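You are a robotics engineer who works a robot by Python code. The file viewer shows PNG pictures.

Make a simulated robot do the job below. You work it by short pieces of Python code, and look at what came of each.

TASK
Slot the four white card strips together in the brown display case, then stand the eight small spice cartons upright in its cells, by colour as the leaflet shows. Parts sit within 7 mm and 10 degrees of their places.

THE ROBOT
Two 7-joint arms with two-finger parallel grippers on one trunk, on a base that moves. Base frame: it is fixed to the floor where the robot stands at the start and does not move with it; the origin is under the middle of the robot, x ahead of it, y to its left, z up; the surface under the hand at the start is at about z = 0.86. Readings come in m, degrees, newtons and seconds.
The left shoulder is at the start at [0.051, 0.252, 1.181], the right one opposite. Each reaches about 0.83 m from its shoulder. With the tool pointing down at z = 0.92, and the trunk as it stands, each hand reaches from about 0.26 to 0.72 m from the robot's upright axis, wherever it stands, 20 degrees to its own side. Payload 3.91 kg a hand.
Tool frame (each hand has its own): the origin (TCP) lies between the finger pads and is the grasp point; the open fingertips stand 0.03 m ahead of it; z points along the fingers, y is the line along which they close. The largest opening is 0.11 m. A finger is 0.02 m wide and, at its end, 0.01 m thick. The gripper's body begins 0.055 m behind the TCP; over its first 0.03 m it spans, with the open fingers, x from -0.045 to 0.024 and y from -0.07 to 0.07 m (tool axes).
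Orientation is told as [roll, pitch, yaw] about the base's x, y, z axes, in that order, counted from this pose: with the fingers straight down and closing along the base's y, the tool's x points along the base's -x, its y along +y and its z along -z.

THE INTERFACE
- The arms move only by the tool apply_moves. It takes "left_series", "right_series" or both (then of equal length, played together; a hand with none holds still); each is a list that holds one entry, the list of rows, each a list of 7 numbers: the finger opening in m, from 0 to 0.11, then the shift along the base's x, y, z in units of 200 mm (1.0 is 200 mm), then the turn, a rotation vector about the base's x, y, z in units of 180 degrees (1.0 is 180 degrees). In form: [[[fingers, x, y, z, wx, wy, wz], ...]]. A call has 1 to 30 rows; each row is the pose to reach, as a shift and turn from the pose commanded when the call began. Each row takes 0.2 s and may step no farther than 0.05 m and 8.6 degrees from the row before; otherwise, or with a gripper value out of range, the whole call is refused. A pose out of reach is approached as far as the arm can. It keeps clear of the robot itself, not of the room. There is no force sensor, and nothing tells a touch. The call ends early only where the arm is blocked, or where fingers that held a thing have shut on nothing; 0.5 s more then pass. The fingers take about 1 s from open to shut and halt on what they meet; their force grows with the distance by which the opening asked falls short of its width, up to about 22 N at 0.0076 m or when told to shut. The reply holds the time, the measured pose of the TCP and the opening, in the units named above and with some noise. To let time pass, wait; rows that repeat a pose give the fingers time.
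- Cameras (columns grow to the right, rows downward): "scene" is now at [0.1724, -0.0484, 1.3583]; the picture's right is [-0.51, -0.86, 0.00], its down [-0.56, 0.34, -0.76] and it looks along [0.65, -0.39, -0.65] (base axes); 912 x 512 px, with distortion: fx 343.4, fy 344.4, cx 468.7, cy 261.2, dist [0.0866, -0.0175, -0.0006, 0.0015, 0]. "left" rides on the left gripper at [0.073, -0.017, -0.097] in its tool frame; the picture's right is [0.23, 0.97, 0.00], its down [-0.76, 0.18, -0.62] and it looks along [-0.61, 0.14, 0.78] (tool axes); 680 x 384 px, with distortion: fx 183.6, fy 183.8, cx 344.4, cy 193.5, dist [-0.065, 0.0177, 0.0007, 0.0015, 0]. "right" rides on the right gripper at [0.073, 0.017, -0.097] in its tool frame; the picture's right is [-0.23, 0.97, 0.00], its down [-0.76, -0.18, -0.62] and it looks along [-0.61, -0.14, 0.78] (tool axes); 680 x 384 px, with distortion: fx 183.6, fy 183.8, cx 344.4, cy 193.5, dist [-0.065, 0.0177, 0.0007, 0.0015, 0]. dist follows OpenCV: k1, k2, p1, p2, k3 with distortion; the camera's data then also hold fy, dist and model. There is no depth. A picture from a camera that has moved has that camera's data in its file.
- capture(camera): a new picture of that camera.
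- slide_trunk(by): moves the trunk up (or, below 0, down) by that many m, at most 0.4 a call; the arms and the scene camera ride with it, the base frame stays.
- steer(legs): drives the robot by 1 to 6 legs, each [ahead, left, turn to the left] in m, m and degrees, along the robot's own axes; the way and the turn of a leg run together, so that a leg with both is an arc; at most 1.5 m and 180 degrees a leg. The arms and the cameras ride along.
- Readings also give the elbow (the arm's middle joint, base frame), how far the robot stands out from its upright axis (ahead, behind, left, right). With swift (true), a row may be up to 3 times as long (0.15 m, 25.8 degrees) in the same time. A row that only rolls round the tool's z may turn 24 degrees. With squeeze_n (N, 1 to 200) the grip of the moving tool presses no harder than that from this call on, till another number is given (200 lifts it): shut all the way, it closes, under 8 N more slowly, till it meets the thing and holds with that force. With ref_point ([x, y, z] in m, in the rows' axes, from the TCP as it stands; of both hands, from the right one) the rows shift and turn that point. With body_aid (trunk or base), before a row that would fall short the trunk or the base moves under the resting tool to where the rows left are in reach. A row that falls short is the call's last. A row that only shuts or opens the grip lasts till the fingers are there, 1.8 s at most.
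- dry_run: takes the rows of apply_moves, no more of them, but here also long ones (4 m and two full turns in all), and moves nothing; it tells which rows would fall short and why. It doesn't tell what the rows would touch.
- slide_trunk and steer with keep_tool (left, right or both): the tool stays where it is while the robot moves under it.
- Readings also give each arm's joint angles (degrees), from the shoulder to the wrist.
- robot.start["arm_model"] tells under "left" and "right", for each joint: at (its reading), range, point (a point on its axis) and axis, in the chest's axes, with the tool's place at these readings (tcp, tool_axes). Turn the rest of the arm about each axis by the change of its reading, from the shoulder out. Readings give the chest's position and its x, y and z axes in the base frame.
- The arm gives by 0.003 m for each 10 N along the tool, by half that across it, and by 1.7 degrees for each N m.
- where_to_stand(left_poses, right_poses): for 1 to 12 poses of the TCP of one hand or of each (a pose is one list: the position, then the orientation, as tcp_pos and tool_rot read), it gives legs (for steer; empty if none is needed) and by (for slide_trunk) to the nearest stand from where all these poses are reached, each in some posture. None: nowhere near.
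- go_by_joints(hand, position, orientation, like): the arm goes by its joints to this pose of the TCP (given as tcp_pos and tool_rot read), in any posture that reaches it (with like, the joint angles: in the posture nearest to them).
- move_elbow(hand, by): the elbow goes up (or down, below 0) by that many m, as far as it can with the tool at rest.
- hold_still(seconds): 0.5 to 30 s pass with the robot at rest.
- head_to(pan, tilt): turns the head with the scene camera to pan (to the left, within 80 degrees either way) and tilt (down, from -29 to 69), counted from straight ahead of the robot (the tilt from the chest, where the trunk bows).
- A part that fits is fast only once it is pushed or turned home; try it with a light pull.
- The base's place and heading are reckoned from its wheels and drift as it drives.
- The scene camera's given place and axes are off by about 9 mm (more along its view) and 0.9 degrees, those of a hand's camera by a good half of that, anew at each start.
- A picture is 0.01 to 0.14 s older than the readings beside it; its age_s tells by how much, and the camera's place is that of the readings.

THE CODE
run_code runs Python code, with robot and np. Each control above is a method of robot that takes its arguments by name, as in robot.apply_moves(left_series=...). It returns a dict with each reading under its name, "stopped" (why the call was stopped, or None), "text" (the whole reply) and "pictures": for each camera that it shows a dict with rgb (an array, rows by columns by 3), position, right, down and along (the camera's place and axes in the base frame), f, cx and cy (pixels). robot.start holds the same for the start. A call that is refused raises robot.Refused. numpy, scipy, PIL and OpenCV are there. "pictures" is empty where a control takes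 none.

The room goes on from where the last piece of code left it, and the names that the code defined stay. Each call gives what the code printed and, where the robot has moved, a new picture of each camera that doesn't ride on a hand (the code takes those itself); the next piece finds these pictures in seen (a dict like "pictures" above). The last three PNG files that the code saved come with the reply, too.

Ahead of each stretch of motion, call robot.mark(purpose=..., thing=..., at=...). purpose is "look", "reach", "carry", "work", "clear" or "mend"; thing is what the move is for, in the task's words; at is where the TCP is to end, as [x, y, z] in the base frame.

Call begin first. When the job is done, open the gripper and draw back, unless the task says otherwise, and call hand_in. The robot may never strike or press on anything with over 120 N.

Request:
begin()

```text
The code runs in /workdir/runs/start0.
time_s: 0.0
left_tcp_pos: [0.4541, 0.1975, 1.1051]
left_tool_rot: [0.0, 0.0, 0.0]
left_width: 0.1103
left_joint angles: [114.0, 42.5, -72.2, 108.7, -82.4, 107.5, -112.4]
left_elbow: [0.3168, 0.4557, 1.1984]
right_tcp_pos: [0.3966, -0.1707, 1.1233]
right_tool_rot: [0.0, 0.0, -0.1]
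right_width: 0.1103
right_joint angles: [113.2, 40.4, -66.4, 118.5, 102.9, -110.7, 80.8]
right_elbow: [0.3222, -0.4478, 1.1981]
trunk travel left (down, up): [-0.44, 0.074]
robot x, y, heading: [-0.0001, -0.0013, 0.3]
stands out: [0.503, 0.28, 0.528, 0.52]
chest position: [0.0331, 0.0, 1.1877]
chest axes: [[0.9265, 0.0, -0.3763], [0.0, 1.0, 0.0], [0.3763, 0.0, 0.9265]]
head pan, tilt: [-31.0, 40.8]
at 0 s; pictures: scene
```

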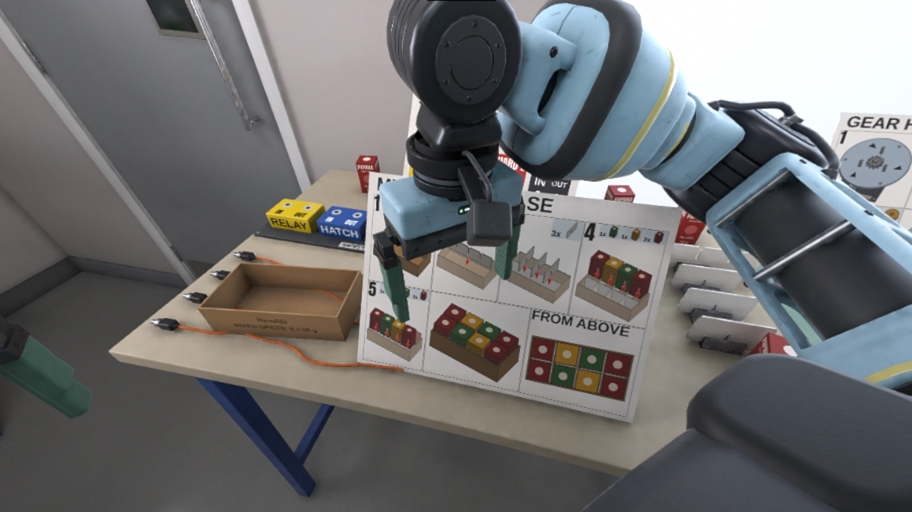

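```python
from PIL import Image
import cv2
print(robot.start.keys())
print(robot.start['text'])
print(robot.start['arm_model'])
def save(p,name,scale=1):
    im=Image.fromarray(p['rgb'] if isinstance(p,dict) else p)
    if scale!=1: im=im.resize((int(im.width*scale),int(im.height*scale)),Image.LANCZOS)
    im.save(name)
pics={}
for c in ['scene','left','right']:
    r=robot.capture(camera=c)
    p=r['pictures'][c]
    pics[c+'0']=p
    print({k:v for k,v in p.items() if k!='rgb'})
    save(p,c+'0.png',2)
```

```text
dict_keys(['stopped', 'text', 'time_s', 'left_tcp_pos', 'left_tool_rot', 'left_width', 'left_joint angles', 'left_elbow', 'right_tcp_pos', 'right_tool_rot', 'right_width', 'right_joint angles', 'right_elbow', 'trunk travel left (down, up)', 'robot x, y, heading', 'stands out', 'chest position', 'chest axes', 'head pan, tilt', 'pictures', 'arm_model'])
time_s: 0.0
left_tcp_pos: [0.4541, 0.1975, 1.1051]
left_tool_rot: [0.0, 0.0, 0.0]
left_width: 0.1103
left_joint angles: [114.0, 42.5, -72.2, 108.7, -82.4, 107.5, -112.4]
left_elbow: [0.3168, 0.4557, 1.1984]
right_tcp_pos: [0.3966, -0.1707, 1.1233]
right_tool_rot: [0.0, 0.0, -0.1]
right_width: 0.1103
right_joint angles: [113.2, 40.4, -66.4, 118.5, 102.9, -110.7, 80.8]
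right_elbow: [0.3222, -0.4478, 1.1981]
trunk travel left (down, up): [-0.44, 0.074]
robot x, y, heading: [-0.0001, -0.0013, 0.3]
stands out: [0.503, 0.28, 0.528, 0.52]
chest position: [0.0331, 0.0, 1.1877]
chest axes: [[0.9265, 0.0, -0.3763], [0.0, 1.0, 0.0], [0.3763, 0.0, 0.9265]]
head pan, tilt: [-31.0, 40.8]
{'left': {'at': [113.95, 42.53, -72.25, 108.74, -82.38, 107.48, -112.38], 'range': [[-66.0, 170.0], [-23.0, 147.0], [-147.0, 147.0], [2.0, 144.0], [-164.0, 164.0], [-115.0, 115.0], [-172.0, 172.0]], 'point': [[0.02, 0.182, 0.0], [0.02, 0.252, 0.0], [0.0872, 0.3195, 0.0299], [0.2581, 0.4559, 0.1158], [0.3037, 0.3817, 0.1703], [0.3503, 0.1975, 0.257], [0.3711, 0.1974, 0.2061]], 'axis': [[0.0, -1.0, 0.0], [-0.406, 0.0, 0.9139], [-0.6735, -0.676, -0.2992], [0.575, -0.2247, -0.7867], [-0.2235, 0.8818, -0.4152], [0.8563, 0.3811, 0.3484], [-0.3769, 0.0001, 0.9263]], 'slides': [False, False, False, False, False, False, False], 'tcp': [0.422, 0.1974, 0.081], 'tool_axes': [[-0.9263, -0.0004, -0.3769], [-0.0004, 1.0, -0.0002], [0.3769, -0.0001, -0.9263]]}, 'right': {'at': [113.19, 40.42, -66.41, 118.54, 102.93, -110.74, 80.76], 'range': [[-66.0, 170.0], [-23.0, 147.0], [-147.0, 147.0], [2.0, 144.0], [-164.0, 164.0], [-115.0, 115.0], [-172.0, 172.0]], 'point': [[0.02, -0.182, 0.0], [0.02, -0.252, 0.0], [0.0899, -0.3167, 0.0299], [0.2645, -0.4469, 0.1178], [0.2893, -0.3633, 0.1722], [0.2907, -0.1705, 0.2527], [0.3114, -0.1705, 0.2018]], 'axis': [[0.0, -1.0, 0.0], [0.3937, 0.0, -0.9192], [0.6998, -0.6484, 0.2997], [-0.5993, -0.3046, 0.7403], [0.0071, 0.9227, 0.3854], [0.9143, -0.1621, 0.3712], [0.3763, 0.0003, -0.9265]], 'slides': [False, False, False, False, False, False, False], 'tcp': [0.3622, -0.1704, 0.0767], 'tool_axes': [[-0.9265, 0.0015, -0.3763], [0.0013, 1.0, 0.0009],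 [0.3763, 0.0003, -0.9265]]}}
{'position': array([ 0.1724, -0.0484,  1.3583]), 'right': array([-0.5146, -0.8574,  0.    ]), 'down': array([-0.5599,  0.336 , -0.7574]), 'along': array([ 0.6494, -0.3897, -0.653 ]), 'f': 343.4, 'cx': 468.7, 'cy': 261.2, 'fy': 344.4, 'dist': array([ 0.0866, -0.0175, -0.0006,  0.0015,  0.    ]), 'model': 'radial', 'age_s': 0.047}
{'position': array([0.3823, 0.1794, 1.2012]), 'right': array([-0.2294,  0.9734, -0.0011]), 'down': array([0.7605, 0.18  , 0.6239]), 'along': array([ 0.6075,  0.1423, -0.7814]), 'f': 183.6, 'cx': 344.4, 'cy': 193.5, 'fy': 183.8, 'dist': array([-0.065 ,  0.0177,  0.0007,  0.0015,  0.    ]), 'model': 'radial', 'age_s': 0.053}
{'position': array([ 0.3235, -0.1532,  1.2196]), 'right': array([ 2.290e-01,  9.734e-01, -1.000e-04]), 'down': array([ 0.7617, -0.1791,  0.6227]), 'along': array([ 0.6061, -0.1427, -0.7825]), 'f': 183.6, 'cx': 344.4, 'cy': 193.5, 'fy': 183.8, 'dist': array([-0.065 ,  0.0177,  0.0007,  0.0015,  0.    ]), 'model': 'radial', 'age_s': 0.049}
at 0 s; pictures: scene0.png, left0.png, right0.png
```

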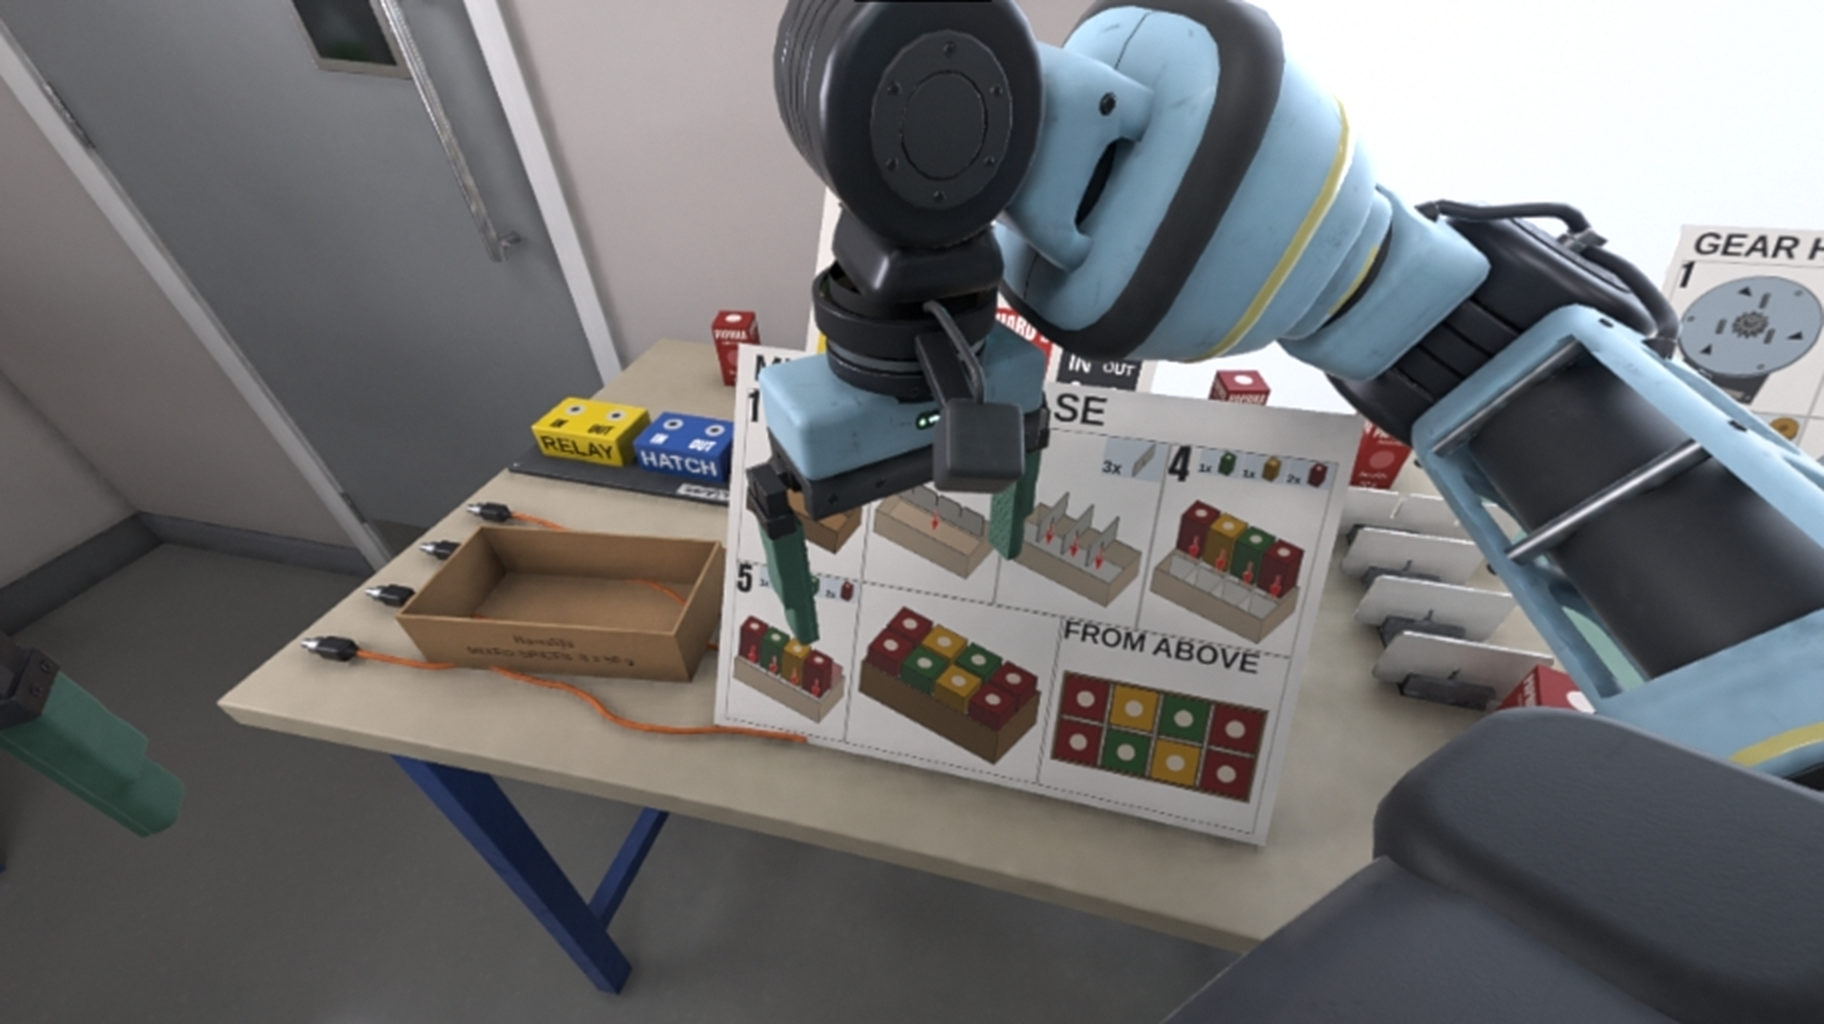

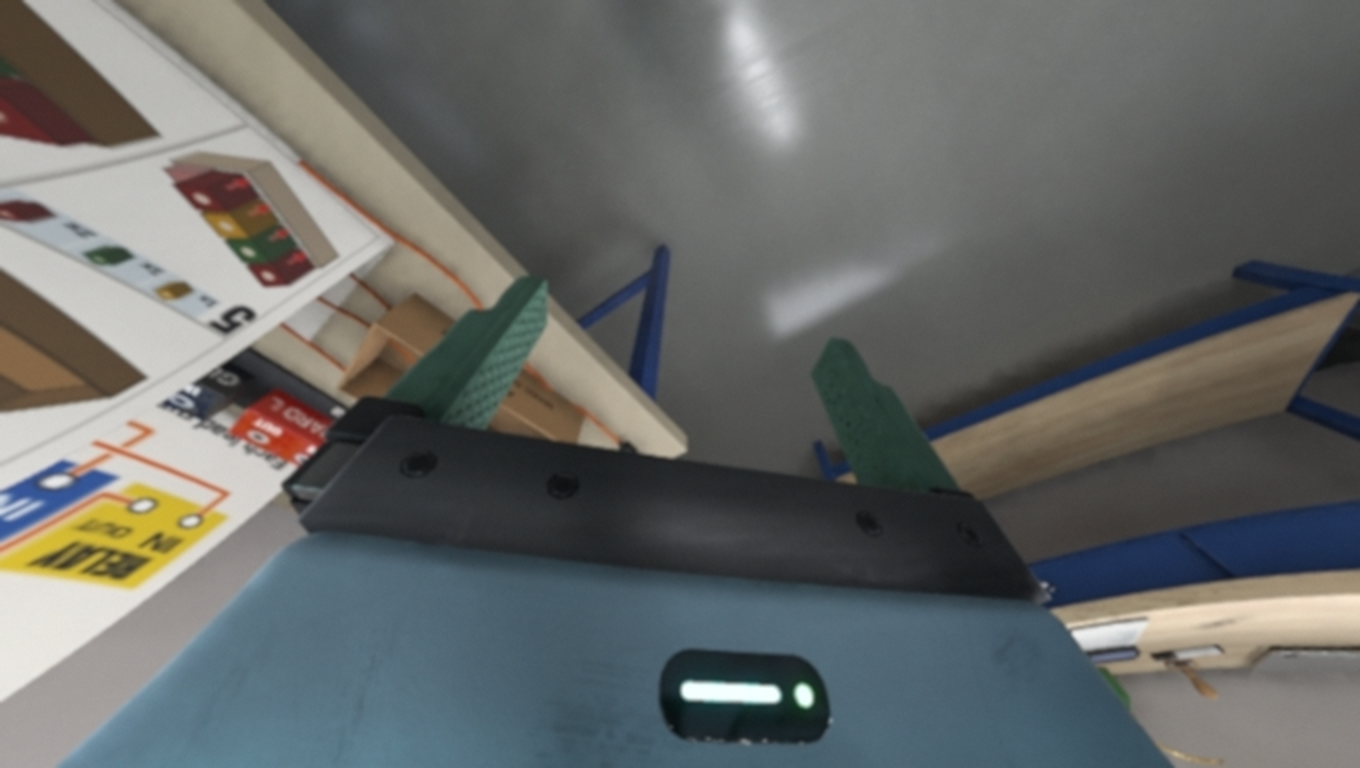

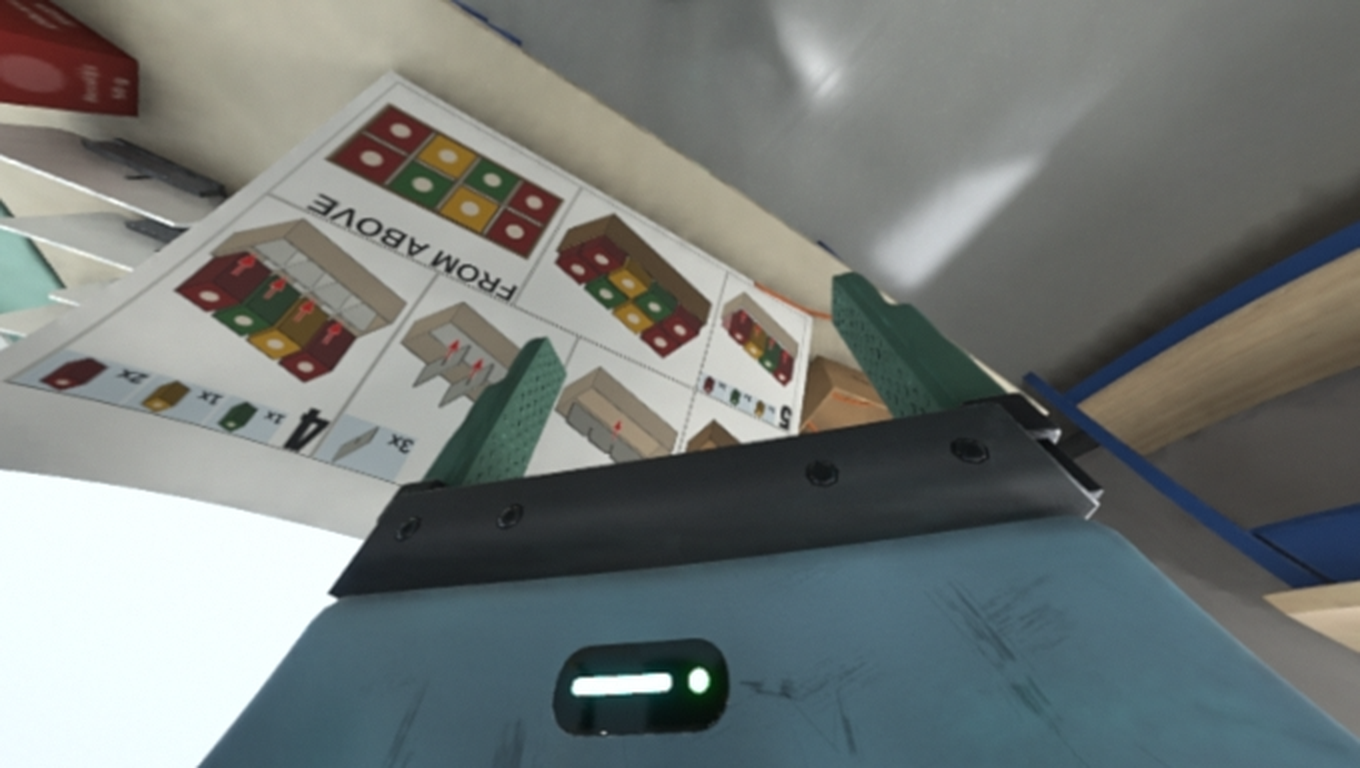

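```python
def K_(p): return np.array([[p['f'],0,p['cx']],[0,p.get('fy',p['f']),p['cy']],[0,0,1.]])
def Rc(p): return np.stack([p['right'],p['down'],p['along']],1)
def ray(p,uv):
    uv=np.array(uv,float).reshape(-1,1,2)
    n=cv2.undistortPointsIter(uv,K_(p),np.array(p['dist'],float),None,None,(3,100,1e-9)).reshape(-1,2)
    d=np.c_[n,np.ones(len(n))]@Rc(p).T
    return d/np.linalg.norm(d,axis=1)[:,None]
def onz(p,uv,z):
    d=ray(p,uv); o=np.array(p['position'])
    t=(z-o[2])/d[:,2]
    return o+d*t[:,None]
def proj(p,X):
    X=np.array(X,float).reshape(-1,3)
    c=(X-p['position'])@Rc(p)
    uv,_=cv2.projectPoints(c,np.zeros(3),np.zeros(3),K_(p),np.array(p['dist'],float))
    return uv.reshape(-1,2)
def tri(obs):
    A=np.zeros((3,3));b=np.zeros(3);L=[]
    for p,uv in obs:
        d=ray(p,uv)[0];o=np.array(p['position']);M=np.eye(3)-np.outer(d,d);A+=M;b+=M@o;L.append((M,o))
    X=np.linalg.solve(A,b)
    return X,[float(np.linalg.norm(M@(X-o))) for M,o in L]
def crop(p,box,name,scale=4,grid=True):
    x0,y0,x1,y1=box
    a=(p['rgb'] if isinstance(p,dict) else p)[y0:y1,x0:x1]
    a=cv2.resize(a,None,fx=scale,fy=scale,interpolation=cv2.INTER_CUBIC).copy()
    if grid:
        st=10 if scale>=5 else 20
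        for x in range((x0+st-1)//st*st,x1,st):
            X=int((x-x0+.5)*scale);cv2.line(a,(X,0),(X,8),(255,255,0),1);cv2.putText(a,str(x),(X-12,20),0,0.38,(255,255,0),1)
        for y in range((y0+st-1)//st*st,y1,st):
            Y=int((y-y0+.5)*scale);cv2.line(a,(0,Y),(8,Y),(255,255,0),1);cv2.putText(a,str(y),(10,Y+4),0,0.38,(255,255,0),1)
    Image.fromarray(a).save(name)
np.set_printoptions(precision=4,suppress=True)
s=pics['scene0']
print('table edge',onz(s,[(109,352),(300,393),(635,465),(330,170)],0.86))
print('case bottom',onz(s,[(211,331),(346,340)],0.86))
print('leaflet',onz(s,[(357,361),(633,421)],0.86))
print('strips',onz(s,[(700,345),(745,354),(690,315),(683,288)],0.86))
print(tri([(s,(633,421)),(pics['right0'],(196,36))]))
print(tri([(s,(357,361)),(pics['right0'],(406,157)),(pics['left0'],(196,120))]))
print(tri([(s,(109,352)),(pics['left0'],(343,227))]))
print(tri([(s,(679,208)),(pics['right0'],(2,190))]))
crop(s,(350,160,690,430),'a.png',5)
```

```text
table edge [[ 0.7751  0.2695  0.86  ]
 [ 0.5385  0.0293  0.86  ]
 [ 0.215  -0.3228  0.86  ]
 [ 1.2644 -0.1976  0.86  ]]
case bottom [[ 0.7397  0.1351  0.86  ]
 [ 0.5984 -0.0552  0.86  ]]
leaflet [[ 0.5475 -0.0589  0.86  ]
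 [ 0.2527 -0.3671  0.86  ]]
strips [[ 0.2833 -0.5681  0.86  ]
 [ 0.2383 -0.6123  0.86  ]
 [ 0.331  -0.6149  0.86  ]
 [ 0.38   -0.6675  0.86  ]]
(array([ 0.2503, -0.3597,  0.8753]), [0.002044903758937889, 0.0020449037589377454])
(array([ 0.5357, -0.0627,  0.8679]), [0.006140847376737172, 0.006565985748146482, 0.001037661195760561])
(array([0.7597, 0.263 , 0.8686]), [0.0031545864588136394, 0.0031545864588135497])
(array([ 0.3524, -0.4549,  1.1123]), [0.014014737375251926, 0.01401473737525195])
at 0 s; pictures: a.png
```

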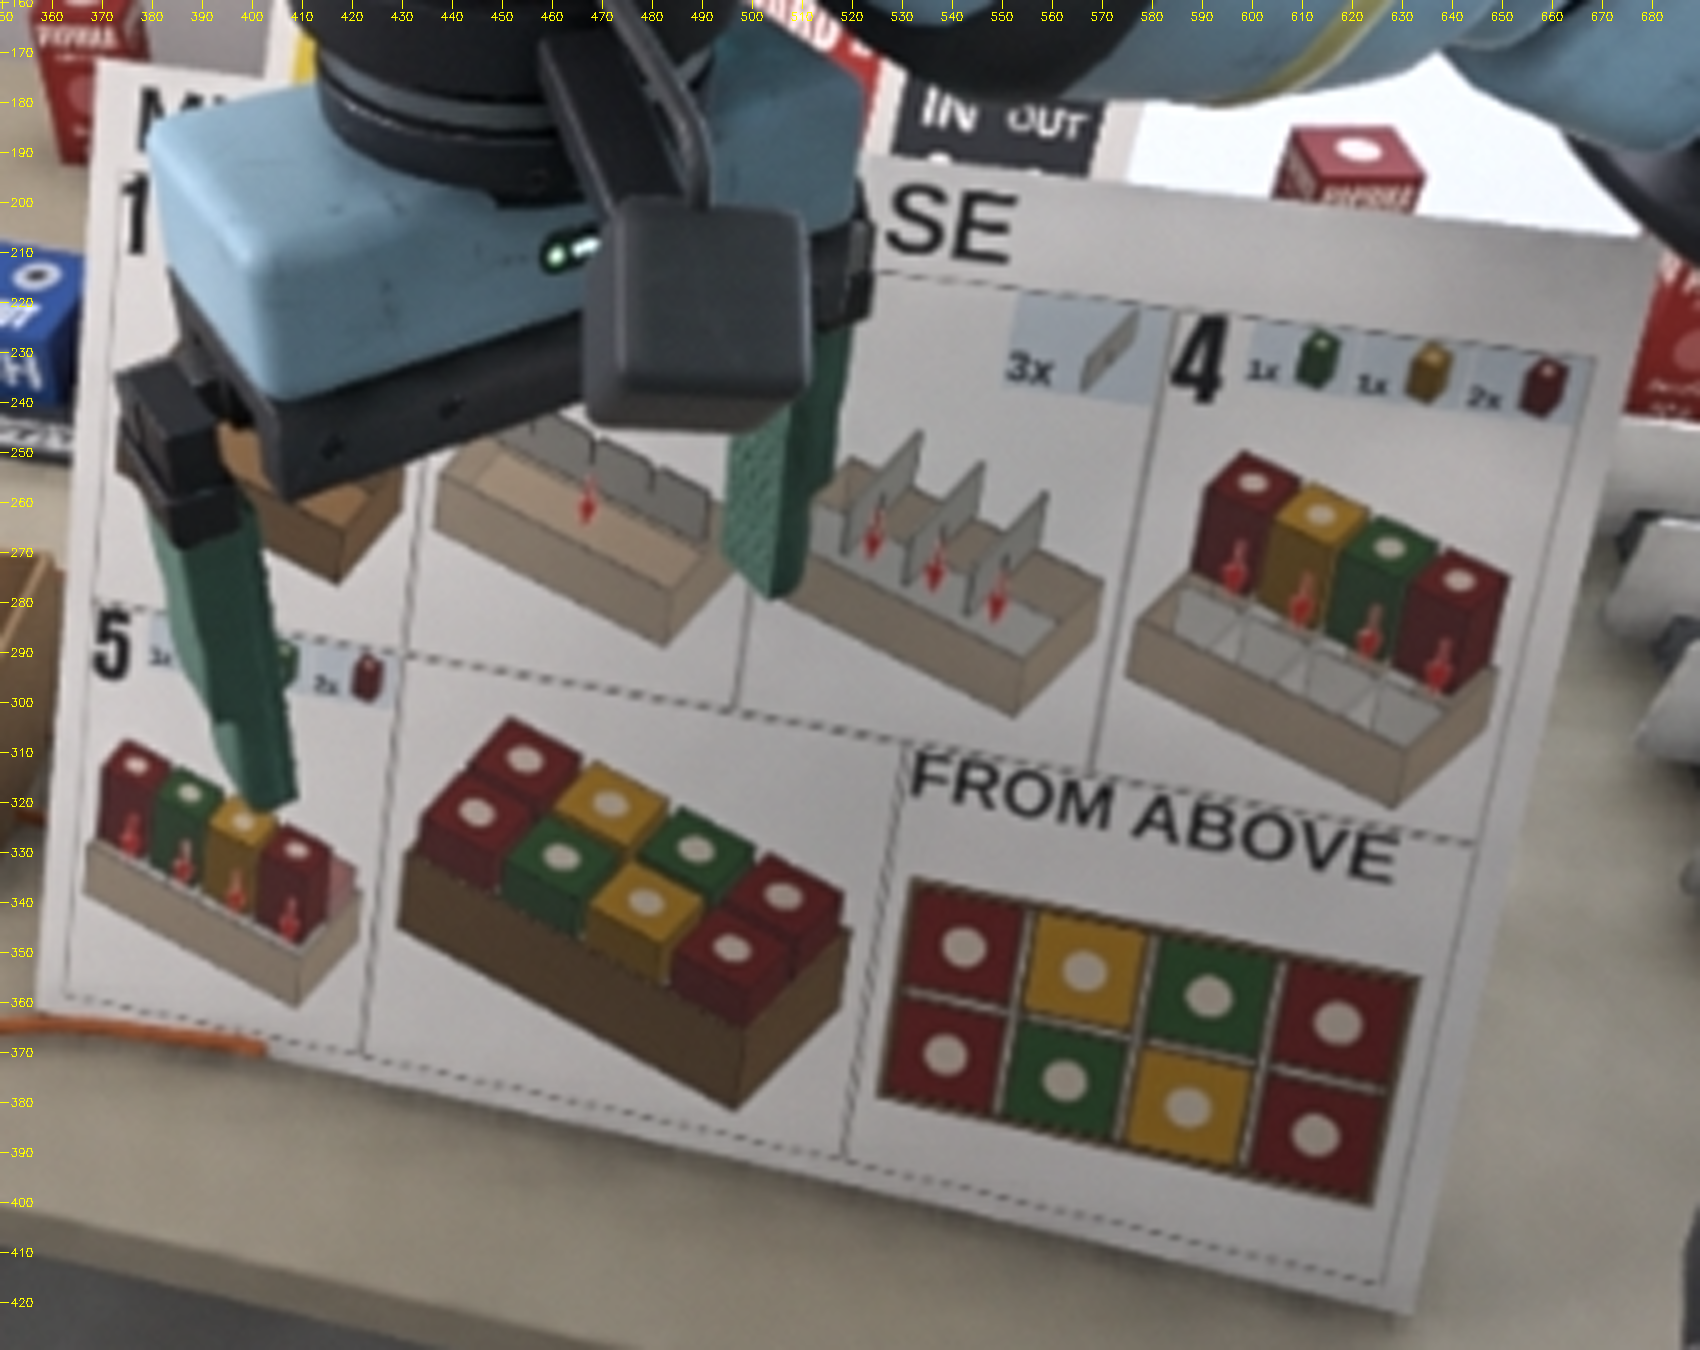

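```python
robot.mark(purpose="look",thing="card strips and spice cartons",at=[0.3966,-0.1707,1.1233])
r=robot.head_to(pan=-75,tilt=30)
print(r['text'])
pics['s1']=robot.capture(camera='scene')['pictures']['scene']
save(pics['s1'],'a.png',2)
```

```text
time_s: 1.5
left_tcp_pos: [0.4541, 0.1975, 1.1051]
left_tool_rot: [0.0, 0.0, 0.0]
left_width: 0.1103
left_joint angles: [114.0, 42.5, -72.2, 108.7, -82.4, 107.5, -112.4]
left_elbow: [0.3168, 0.4557, 1.1984]
right_tcp_pos: [0.3966, -0.1707, 1.1233]
right_tool_rot: [0.0, 0.0, -0.1]
right_width: 0.1103
right_joint angles: [113.2, 40.4, -66.4, 118.5, 102.9, -110.7, 80.8]
right_elbow: [0.3222, -0.4478, 1.1981]
trunk travel left (down, up): [-0.44, 0.074]
robot x, y, heading: [-0.0001, -0.0013, 0.3]
stands out: [0.503, 0.28, 0.528, 0.52]
chest position: [0.0331, 0.0, 1.1877]
chest axes: [[0.9265, 0.0, -0.3763], [0.0, 1.0, 0.0], [0.3763, 0.0, 0.9265]]
head pan, tilt: [-74.9, 30.1]
at 2 s; pictures: scene, a.png
```

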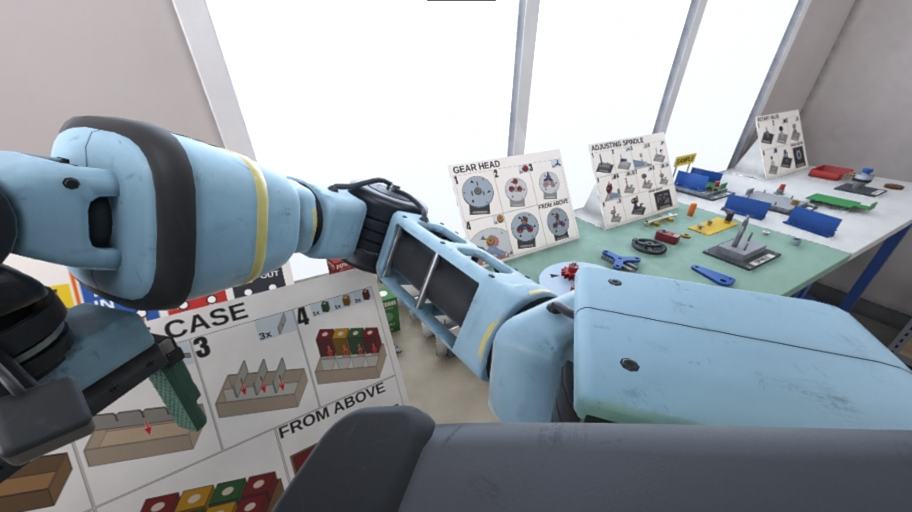

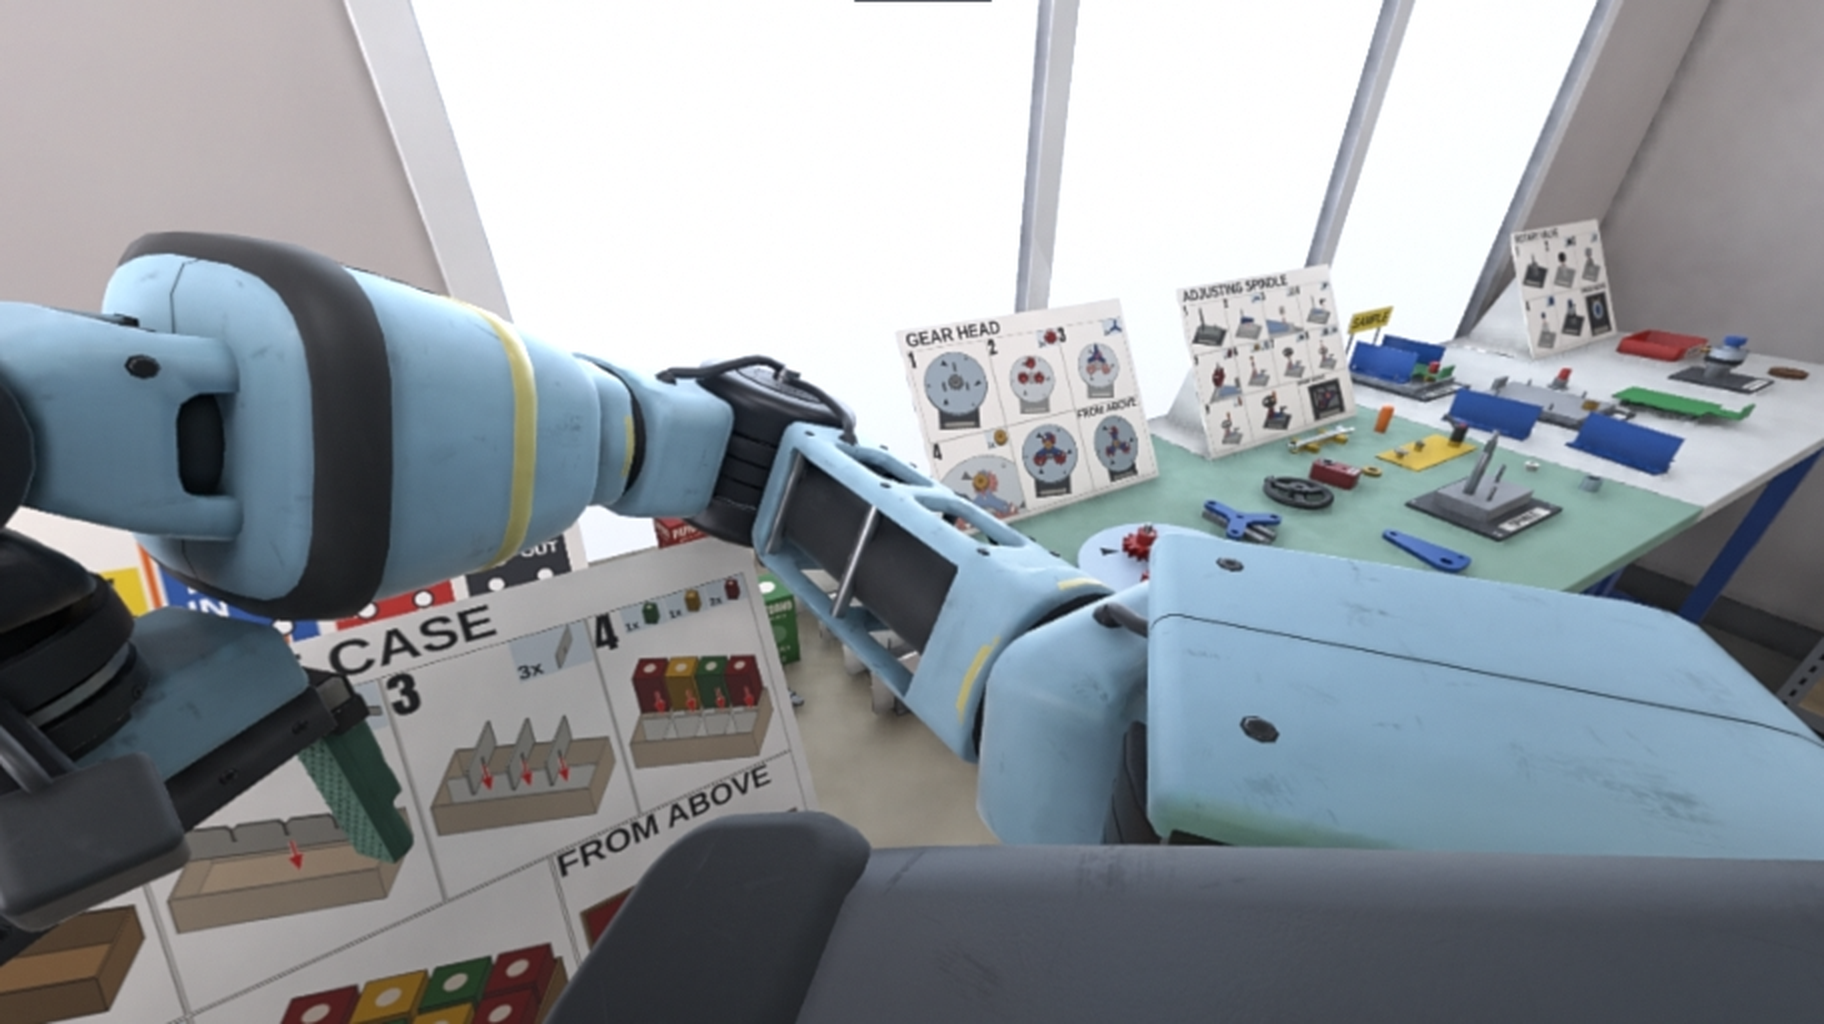

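```python
from scipy.spatial.transform import Rotation as Rot
TH=np.radians(-43.4)
ev=np.array([np.cos(TH),np.sin(TH),0]); eu=np.array([-np.sin(TH),np.cos(TH),0]); ez=np.array([0,0,1.])
RT=np.stack([ev,eu,ez],1)   # table axes (v into the table, u to the left)
def T(X): return np.array(X,float)@RT
def B(X): return np.array(X,float)@RT.T
S=r
def upd(r,show=True):
    global S
    S=r
    if show:
        print('t',r['time_s'],'stopped',r['stopped'])
        for h in ['left','right']:
            print(h,'T',T(r[h+'_tcp_pos']),'rot',r[h+'_tool_rot'],'w',r[h+'_width'],'q',r[h+'_joint angles'],'elbT',T(r[h+'_elbow']))
        x,y,hd=r['robot x, y, heading']; print('robot T',T([x,y,0])[:2],hd,'trunk',r['trunk travel left (down, up)'],'out',r['stands out'],'head',r['head pan, tilt'])
    return r
def leg_to(v,u,hd):
    x,y,h=S['robot x, y, heading']; g=B([v,u,0]); h0=np.radians(h)
    d=np.array([[np.cos(h0),np.sin(h0)],[-np.sin(h0),np.cos(h0)]])@(g[:2]-[x,y])
    th=np.radians(hd-h)
    if abs(th)>1e-4:
        V=np.array([[np.sin(th),-(1-np.cos(th))],[1-np.cos(th),np.sin(th)]])/th
        d=np.linalg.solve(V,d)
    return [float(d[0]),float(d[1]),float(hd-h)]
def tcp_after(hand,v,u,hd):
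    x,y,h=S['robot x, y, heading']
    return (Rot.from_euler('z',hd-h,degrees=True).apply(np.array(S[hand+'_tcp_pos'])-[x,y,0])+B([v,u,0])).tolist()
def cap(c,name=None):
    p=robot.capture(camera=c)['pictures'][c]
    p['S']={k:v for k,v in S.items() if k not in('pictures','text')}
    if name: pics[name]=p
    return p
at=np.array(tcp_after('right',0,-0.25,-43.4))+[0,0,0.07]
robot.mark(purpose="reach",thing="white card strips",at=at.tolist())
upd(robot.slide_trunk(by=0.07))
print(S['chest position'],S['chest axes'])
if min(S['left_tcp_pos'][2],S['right_tcp_pos'][2])>1.16:
    l=leg_to(0,-0.25,-43.4);print(l)
    upd(robot.steer(legs=[l]))
    upd(robot.head_to(pan=0,tilt=42))
    save(cap('scene','s2'),'a.png',2);save(cap('left','l2'),'b.png',2);save(cap('right','r2'),'c.png',2)
```

```text
t 2.9 stopped None
left T [0.1948 0.4555 1.172 ] rot [0.1, 0.0, -0.1] w 0.1103 q [94.4, 37.3, -66.3, 98.8, -89.9, 111.7, -119.3] elbT [-0.0887  0.5144  1.2501]
right T [0.4065 0.1492 1.1909] rot [-0.2, 0.4, -0.1] w 0.1103 q [94.0, 36.3, -62.3, 109.5, 95.7, -115.2, 73.8] elbT [ 0.5066 -0.1099  1.2487]
robot T [ 0.0008 -0.001 ] 0.3 trunk [-0.51, 0.004] out [0.505, 0.28, 0.509, 0.502] head [-74.9, 30.1]
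[-0.0121, 0.0004, 1.259] [[0.9896, 0.0, -0.1441], [0.0, 1.0, -0.0001], [0.1441, 0.0001, 0.9896]]
[-0.09573258782707575, -0.23648500368273062, -43.699999999999996]
t 6.2 stopped None
left T [ 0.4541 -0.056   1.175 ] rot [0.1, -0.1, -44.1] w 0.1103 q [94.6, 37.2, -66.3, 98.5, -89.7, 111.8, -119.3] elbT [0.2923 0.1785 1.2534]
right T [ 0.3932 -0.4225  1.1935] rot [-0.1, 0.0, -44.1] w 0.1103 q [94.2, 36.3, -62.2, 109.6, 95.7, -115.1, 73.9] elbT [ 0.2836 -0.6782  1.2481]
robot T [-0.003  -0.2512] -44.0 trunk [-0.51, 0.005] out [0.505, 0.28, 0.508, 0.502] head [-74.9, 30.1]
t 8.1 stopped None
left T [ 0.4541 -0.0564  1.1752] rot [0.1, -0.1, -44.1] w 0.1103 q [94.6, 37.2, -66.3, 98.5, -89.7, 111.8, -119.3] elbT [0.2923 0.1785 1.2534]
right T [ 0.393  -0.4227  1.1936] rot [-0.1, 0.0, -44.1] w 0.1103 q [94.2, 36.3, -62.2, 109.6, 95.7, -115.1, 73.9] elbT [ 0.2836 -0.6782  1.2481]
robot T [-0.0031 -0.2513] -44.0 trunk [-0.51, 0.005] out [0.505, 0.28, 0.508, 0.502] head [0.0, 42.1]
at 8 s; pictures: scene, a.png, b.png, c.png
```

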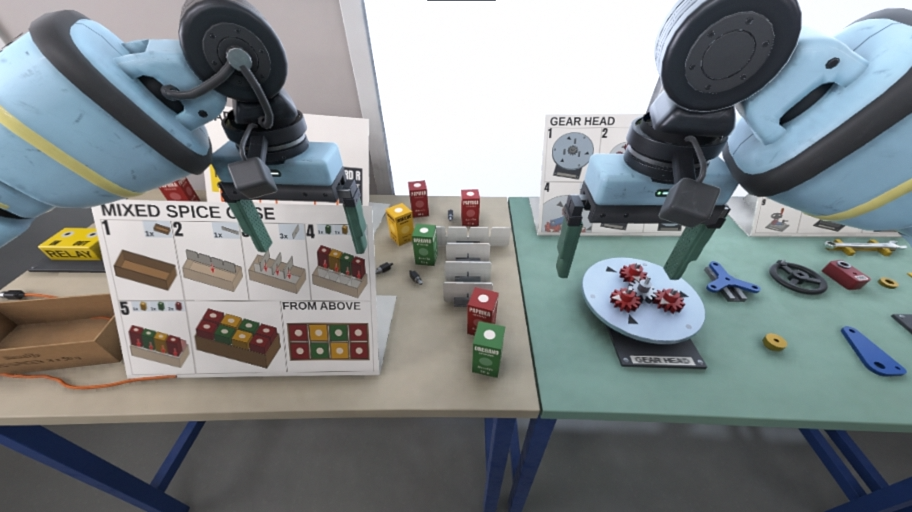

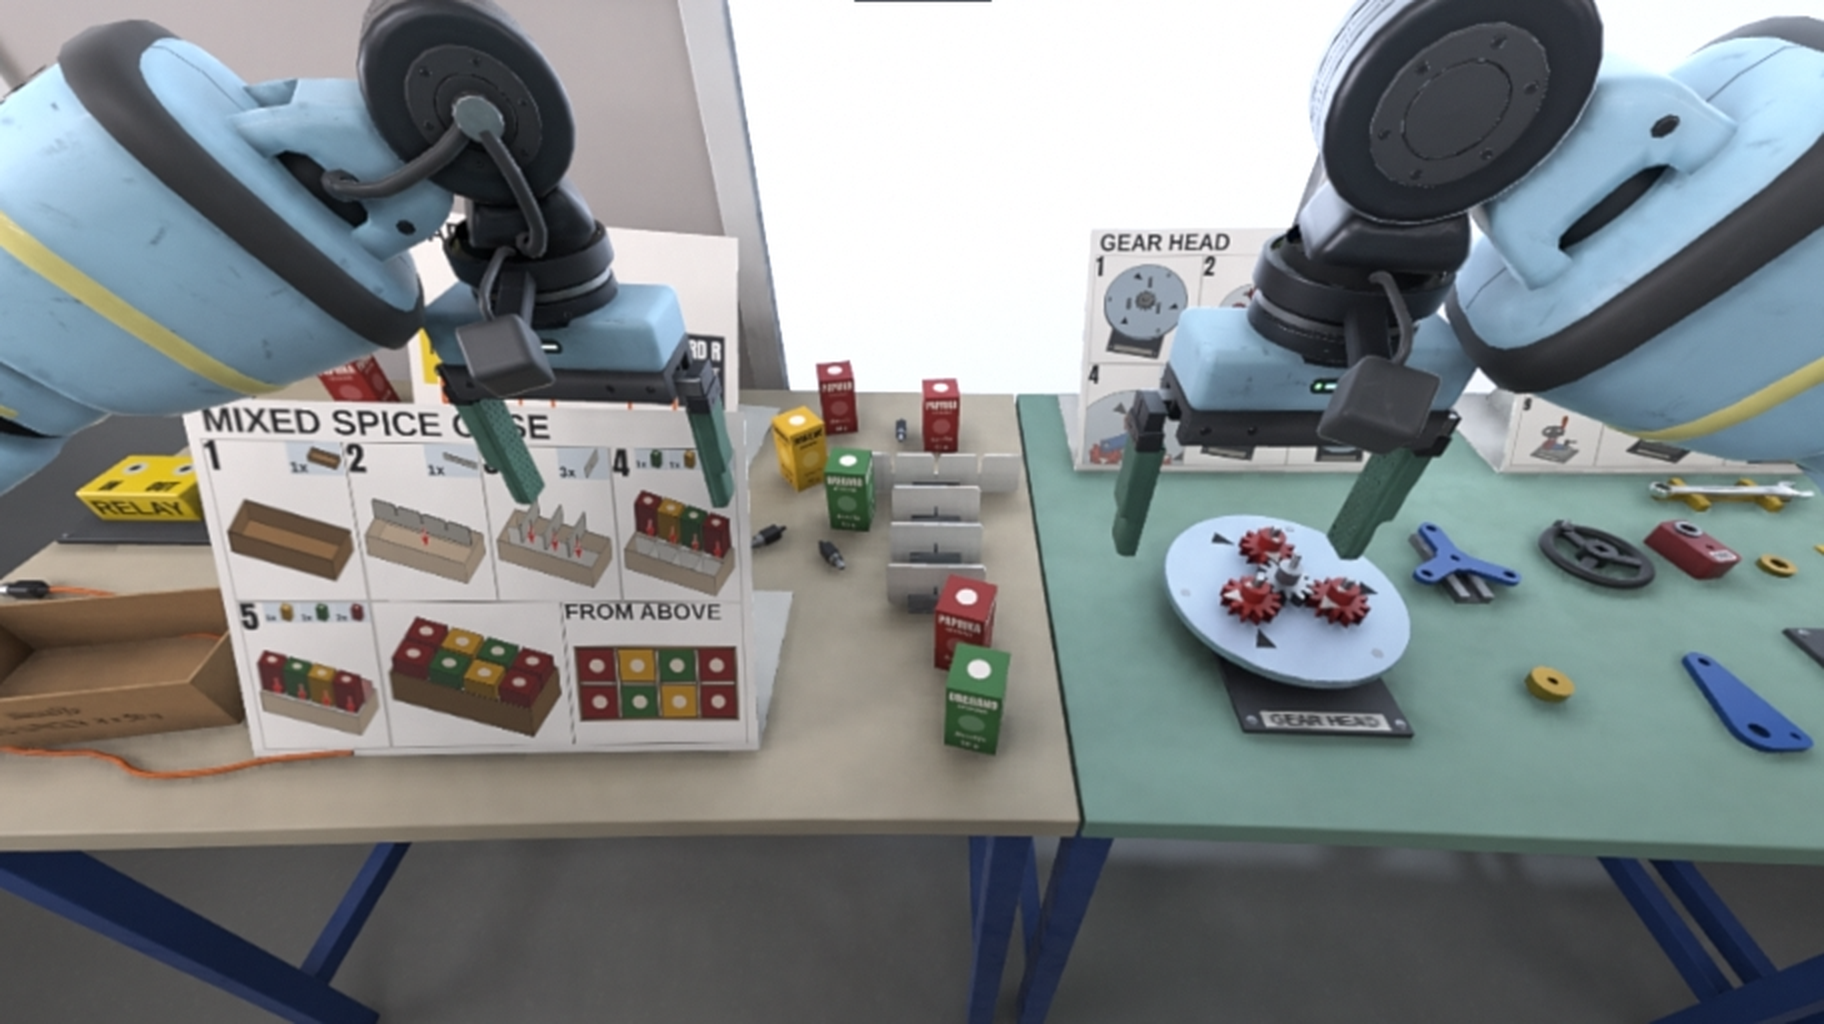

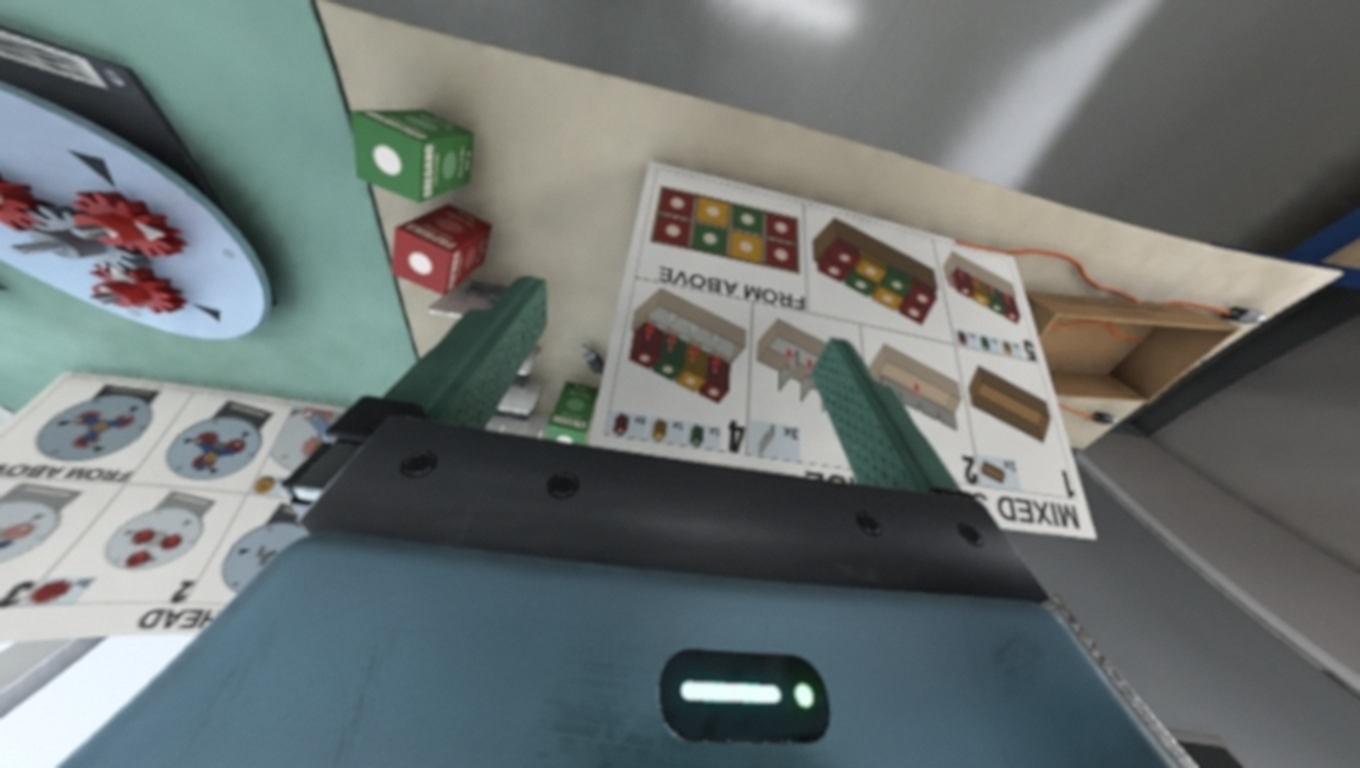

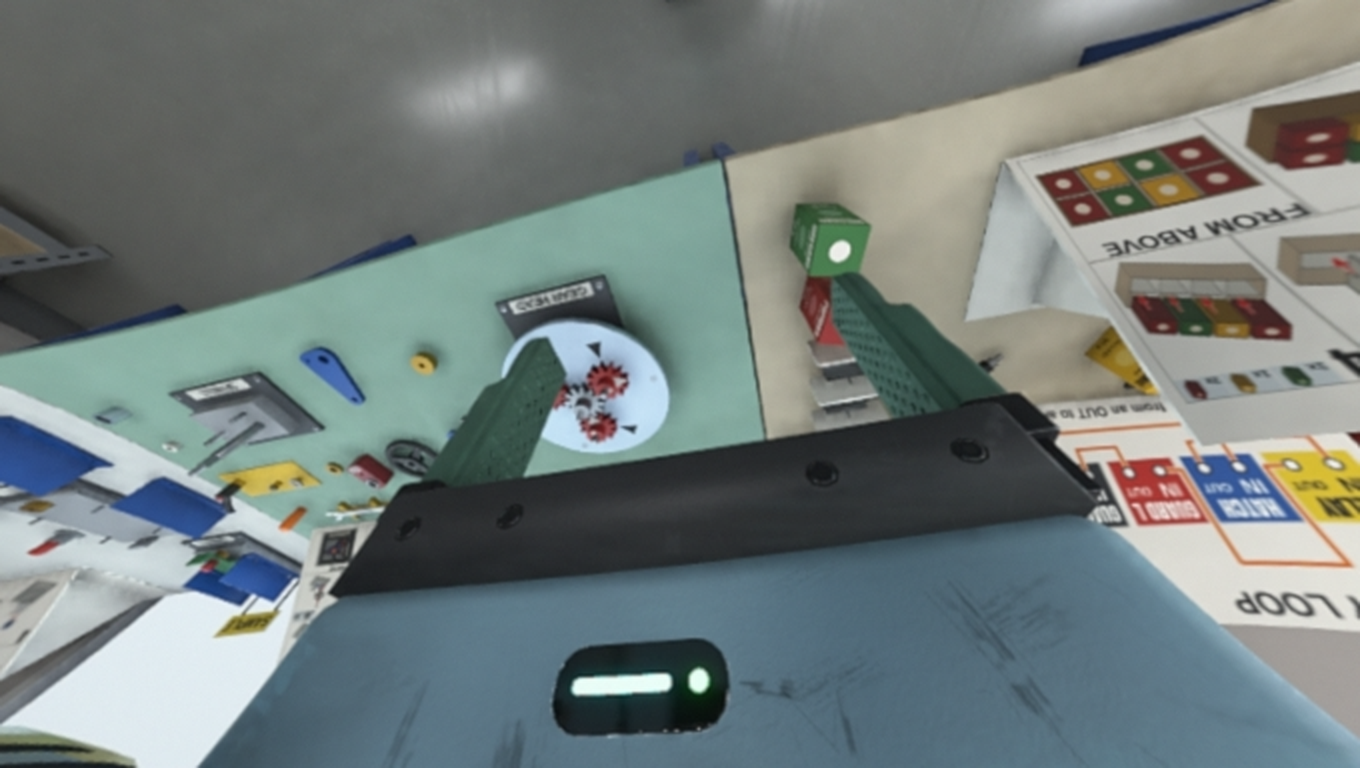

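```python
s=pics['s2']
print(T(s['position']),T(s['along']))
crop(s,(370,170,530,320),'a.png',8)
crop(s,(420,270,560,390),'b.png',8)
crop(s,(85,195,400,385),'c.png',5)
print('tops',T(onz(s,[(489.5,334),(483,298),(424,230),(398.5,209.5),(417,185),(470,193.5)],0.96)))
print('yellow r',T(onz(pics['r2'],[(555,165),(544,177)],0.86)))
```

```text
[ 0.1067 -0.2496  1.4376] [ 0.7421 -0.0084 -0.6702]
tops [[ 0.4536 -0.2884  0.96  ]
 [ 0.5337 -0.281   0.96  ]
 [ 0.7435 -0.1539  0.96  ]
 [ 0.8277 -0.0841  0.96  ]
 [ 0.9462 -0.1181  0.96  ]
 [ 0.9014 -0.262   0.96  ]]
yellow r [[0.6904 0.1035 0.86  ]
 [0.7282 0.0906 0.86  ]]
at 8 s; pictures: a.png, b.png, c.png
```

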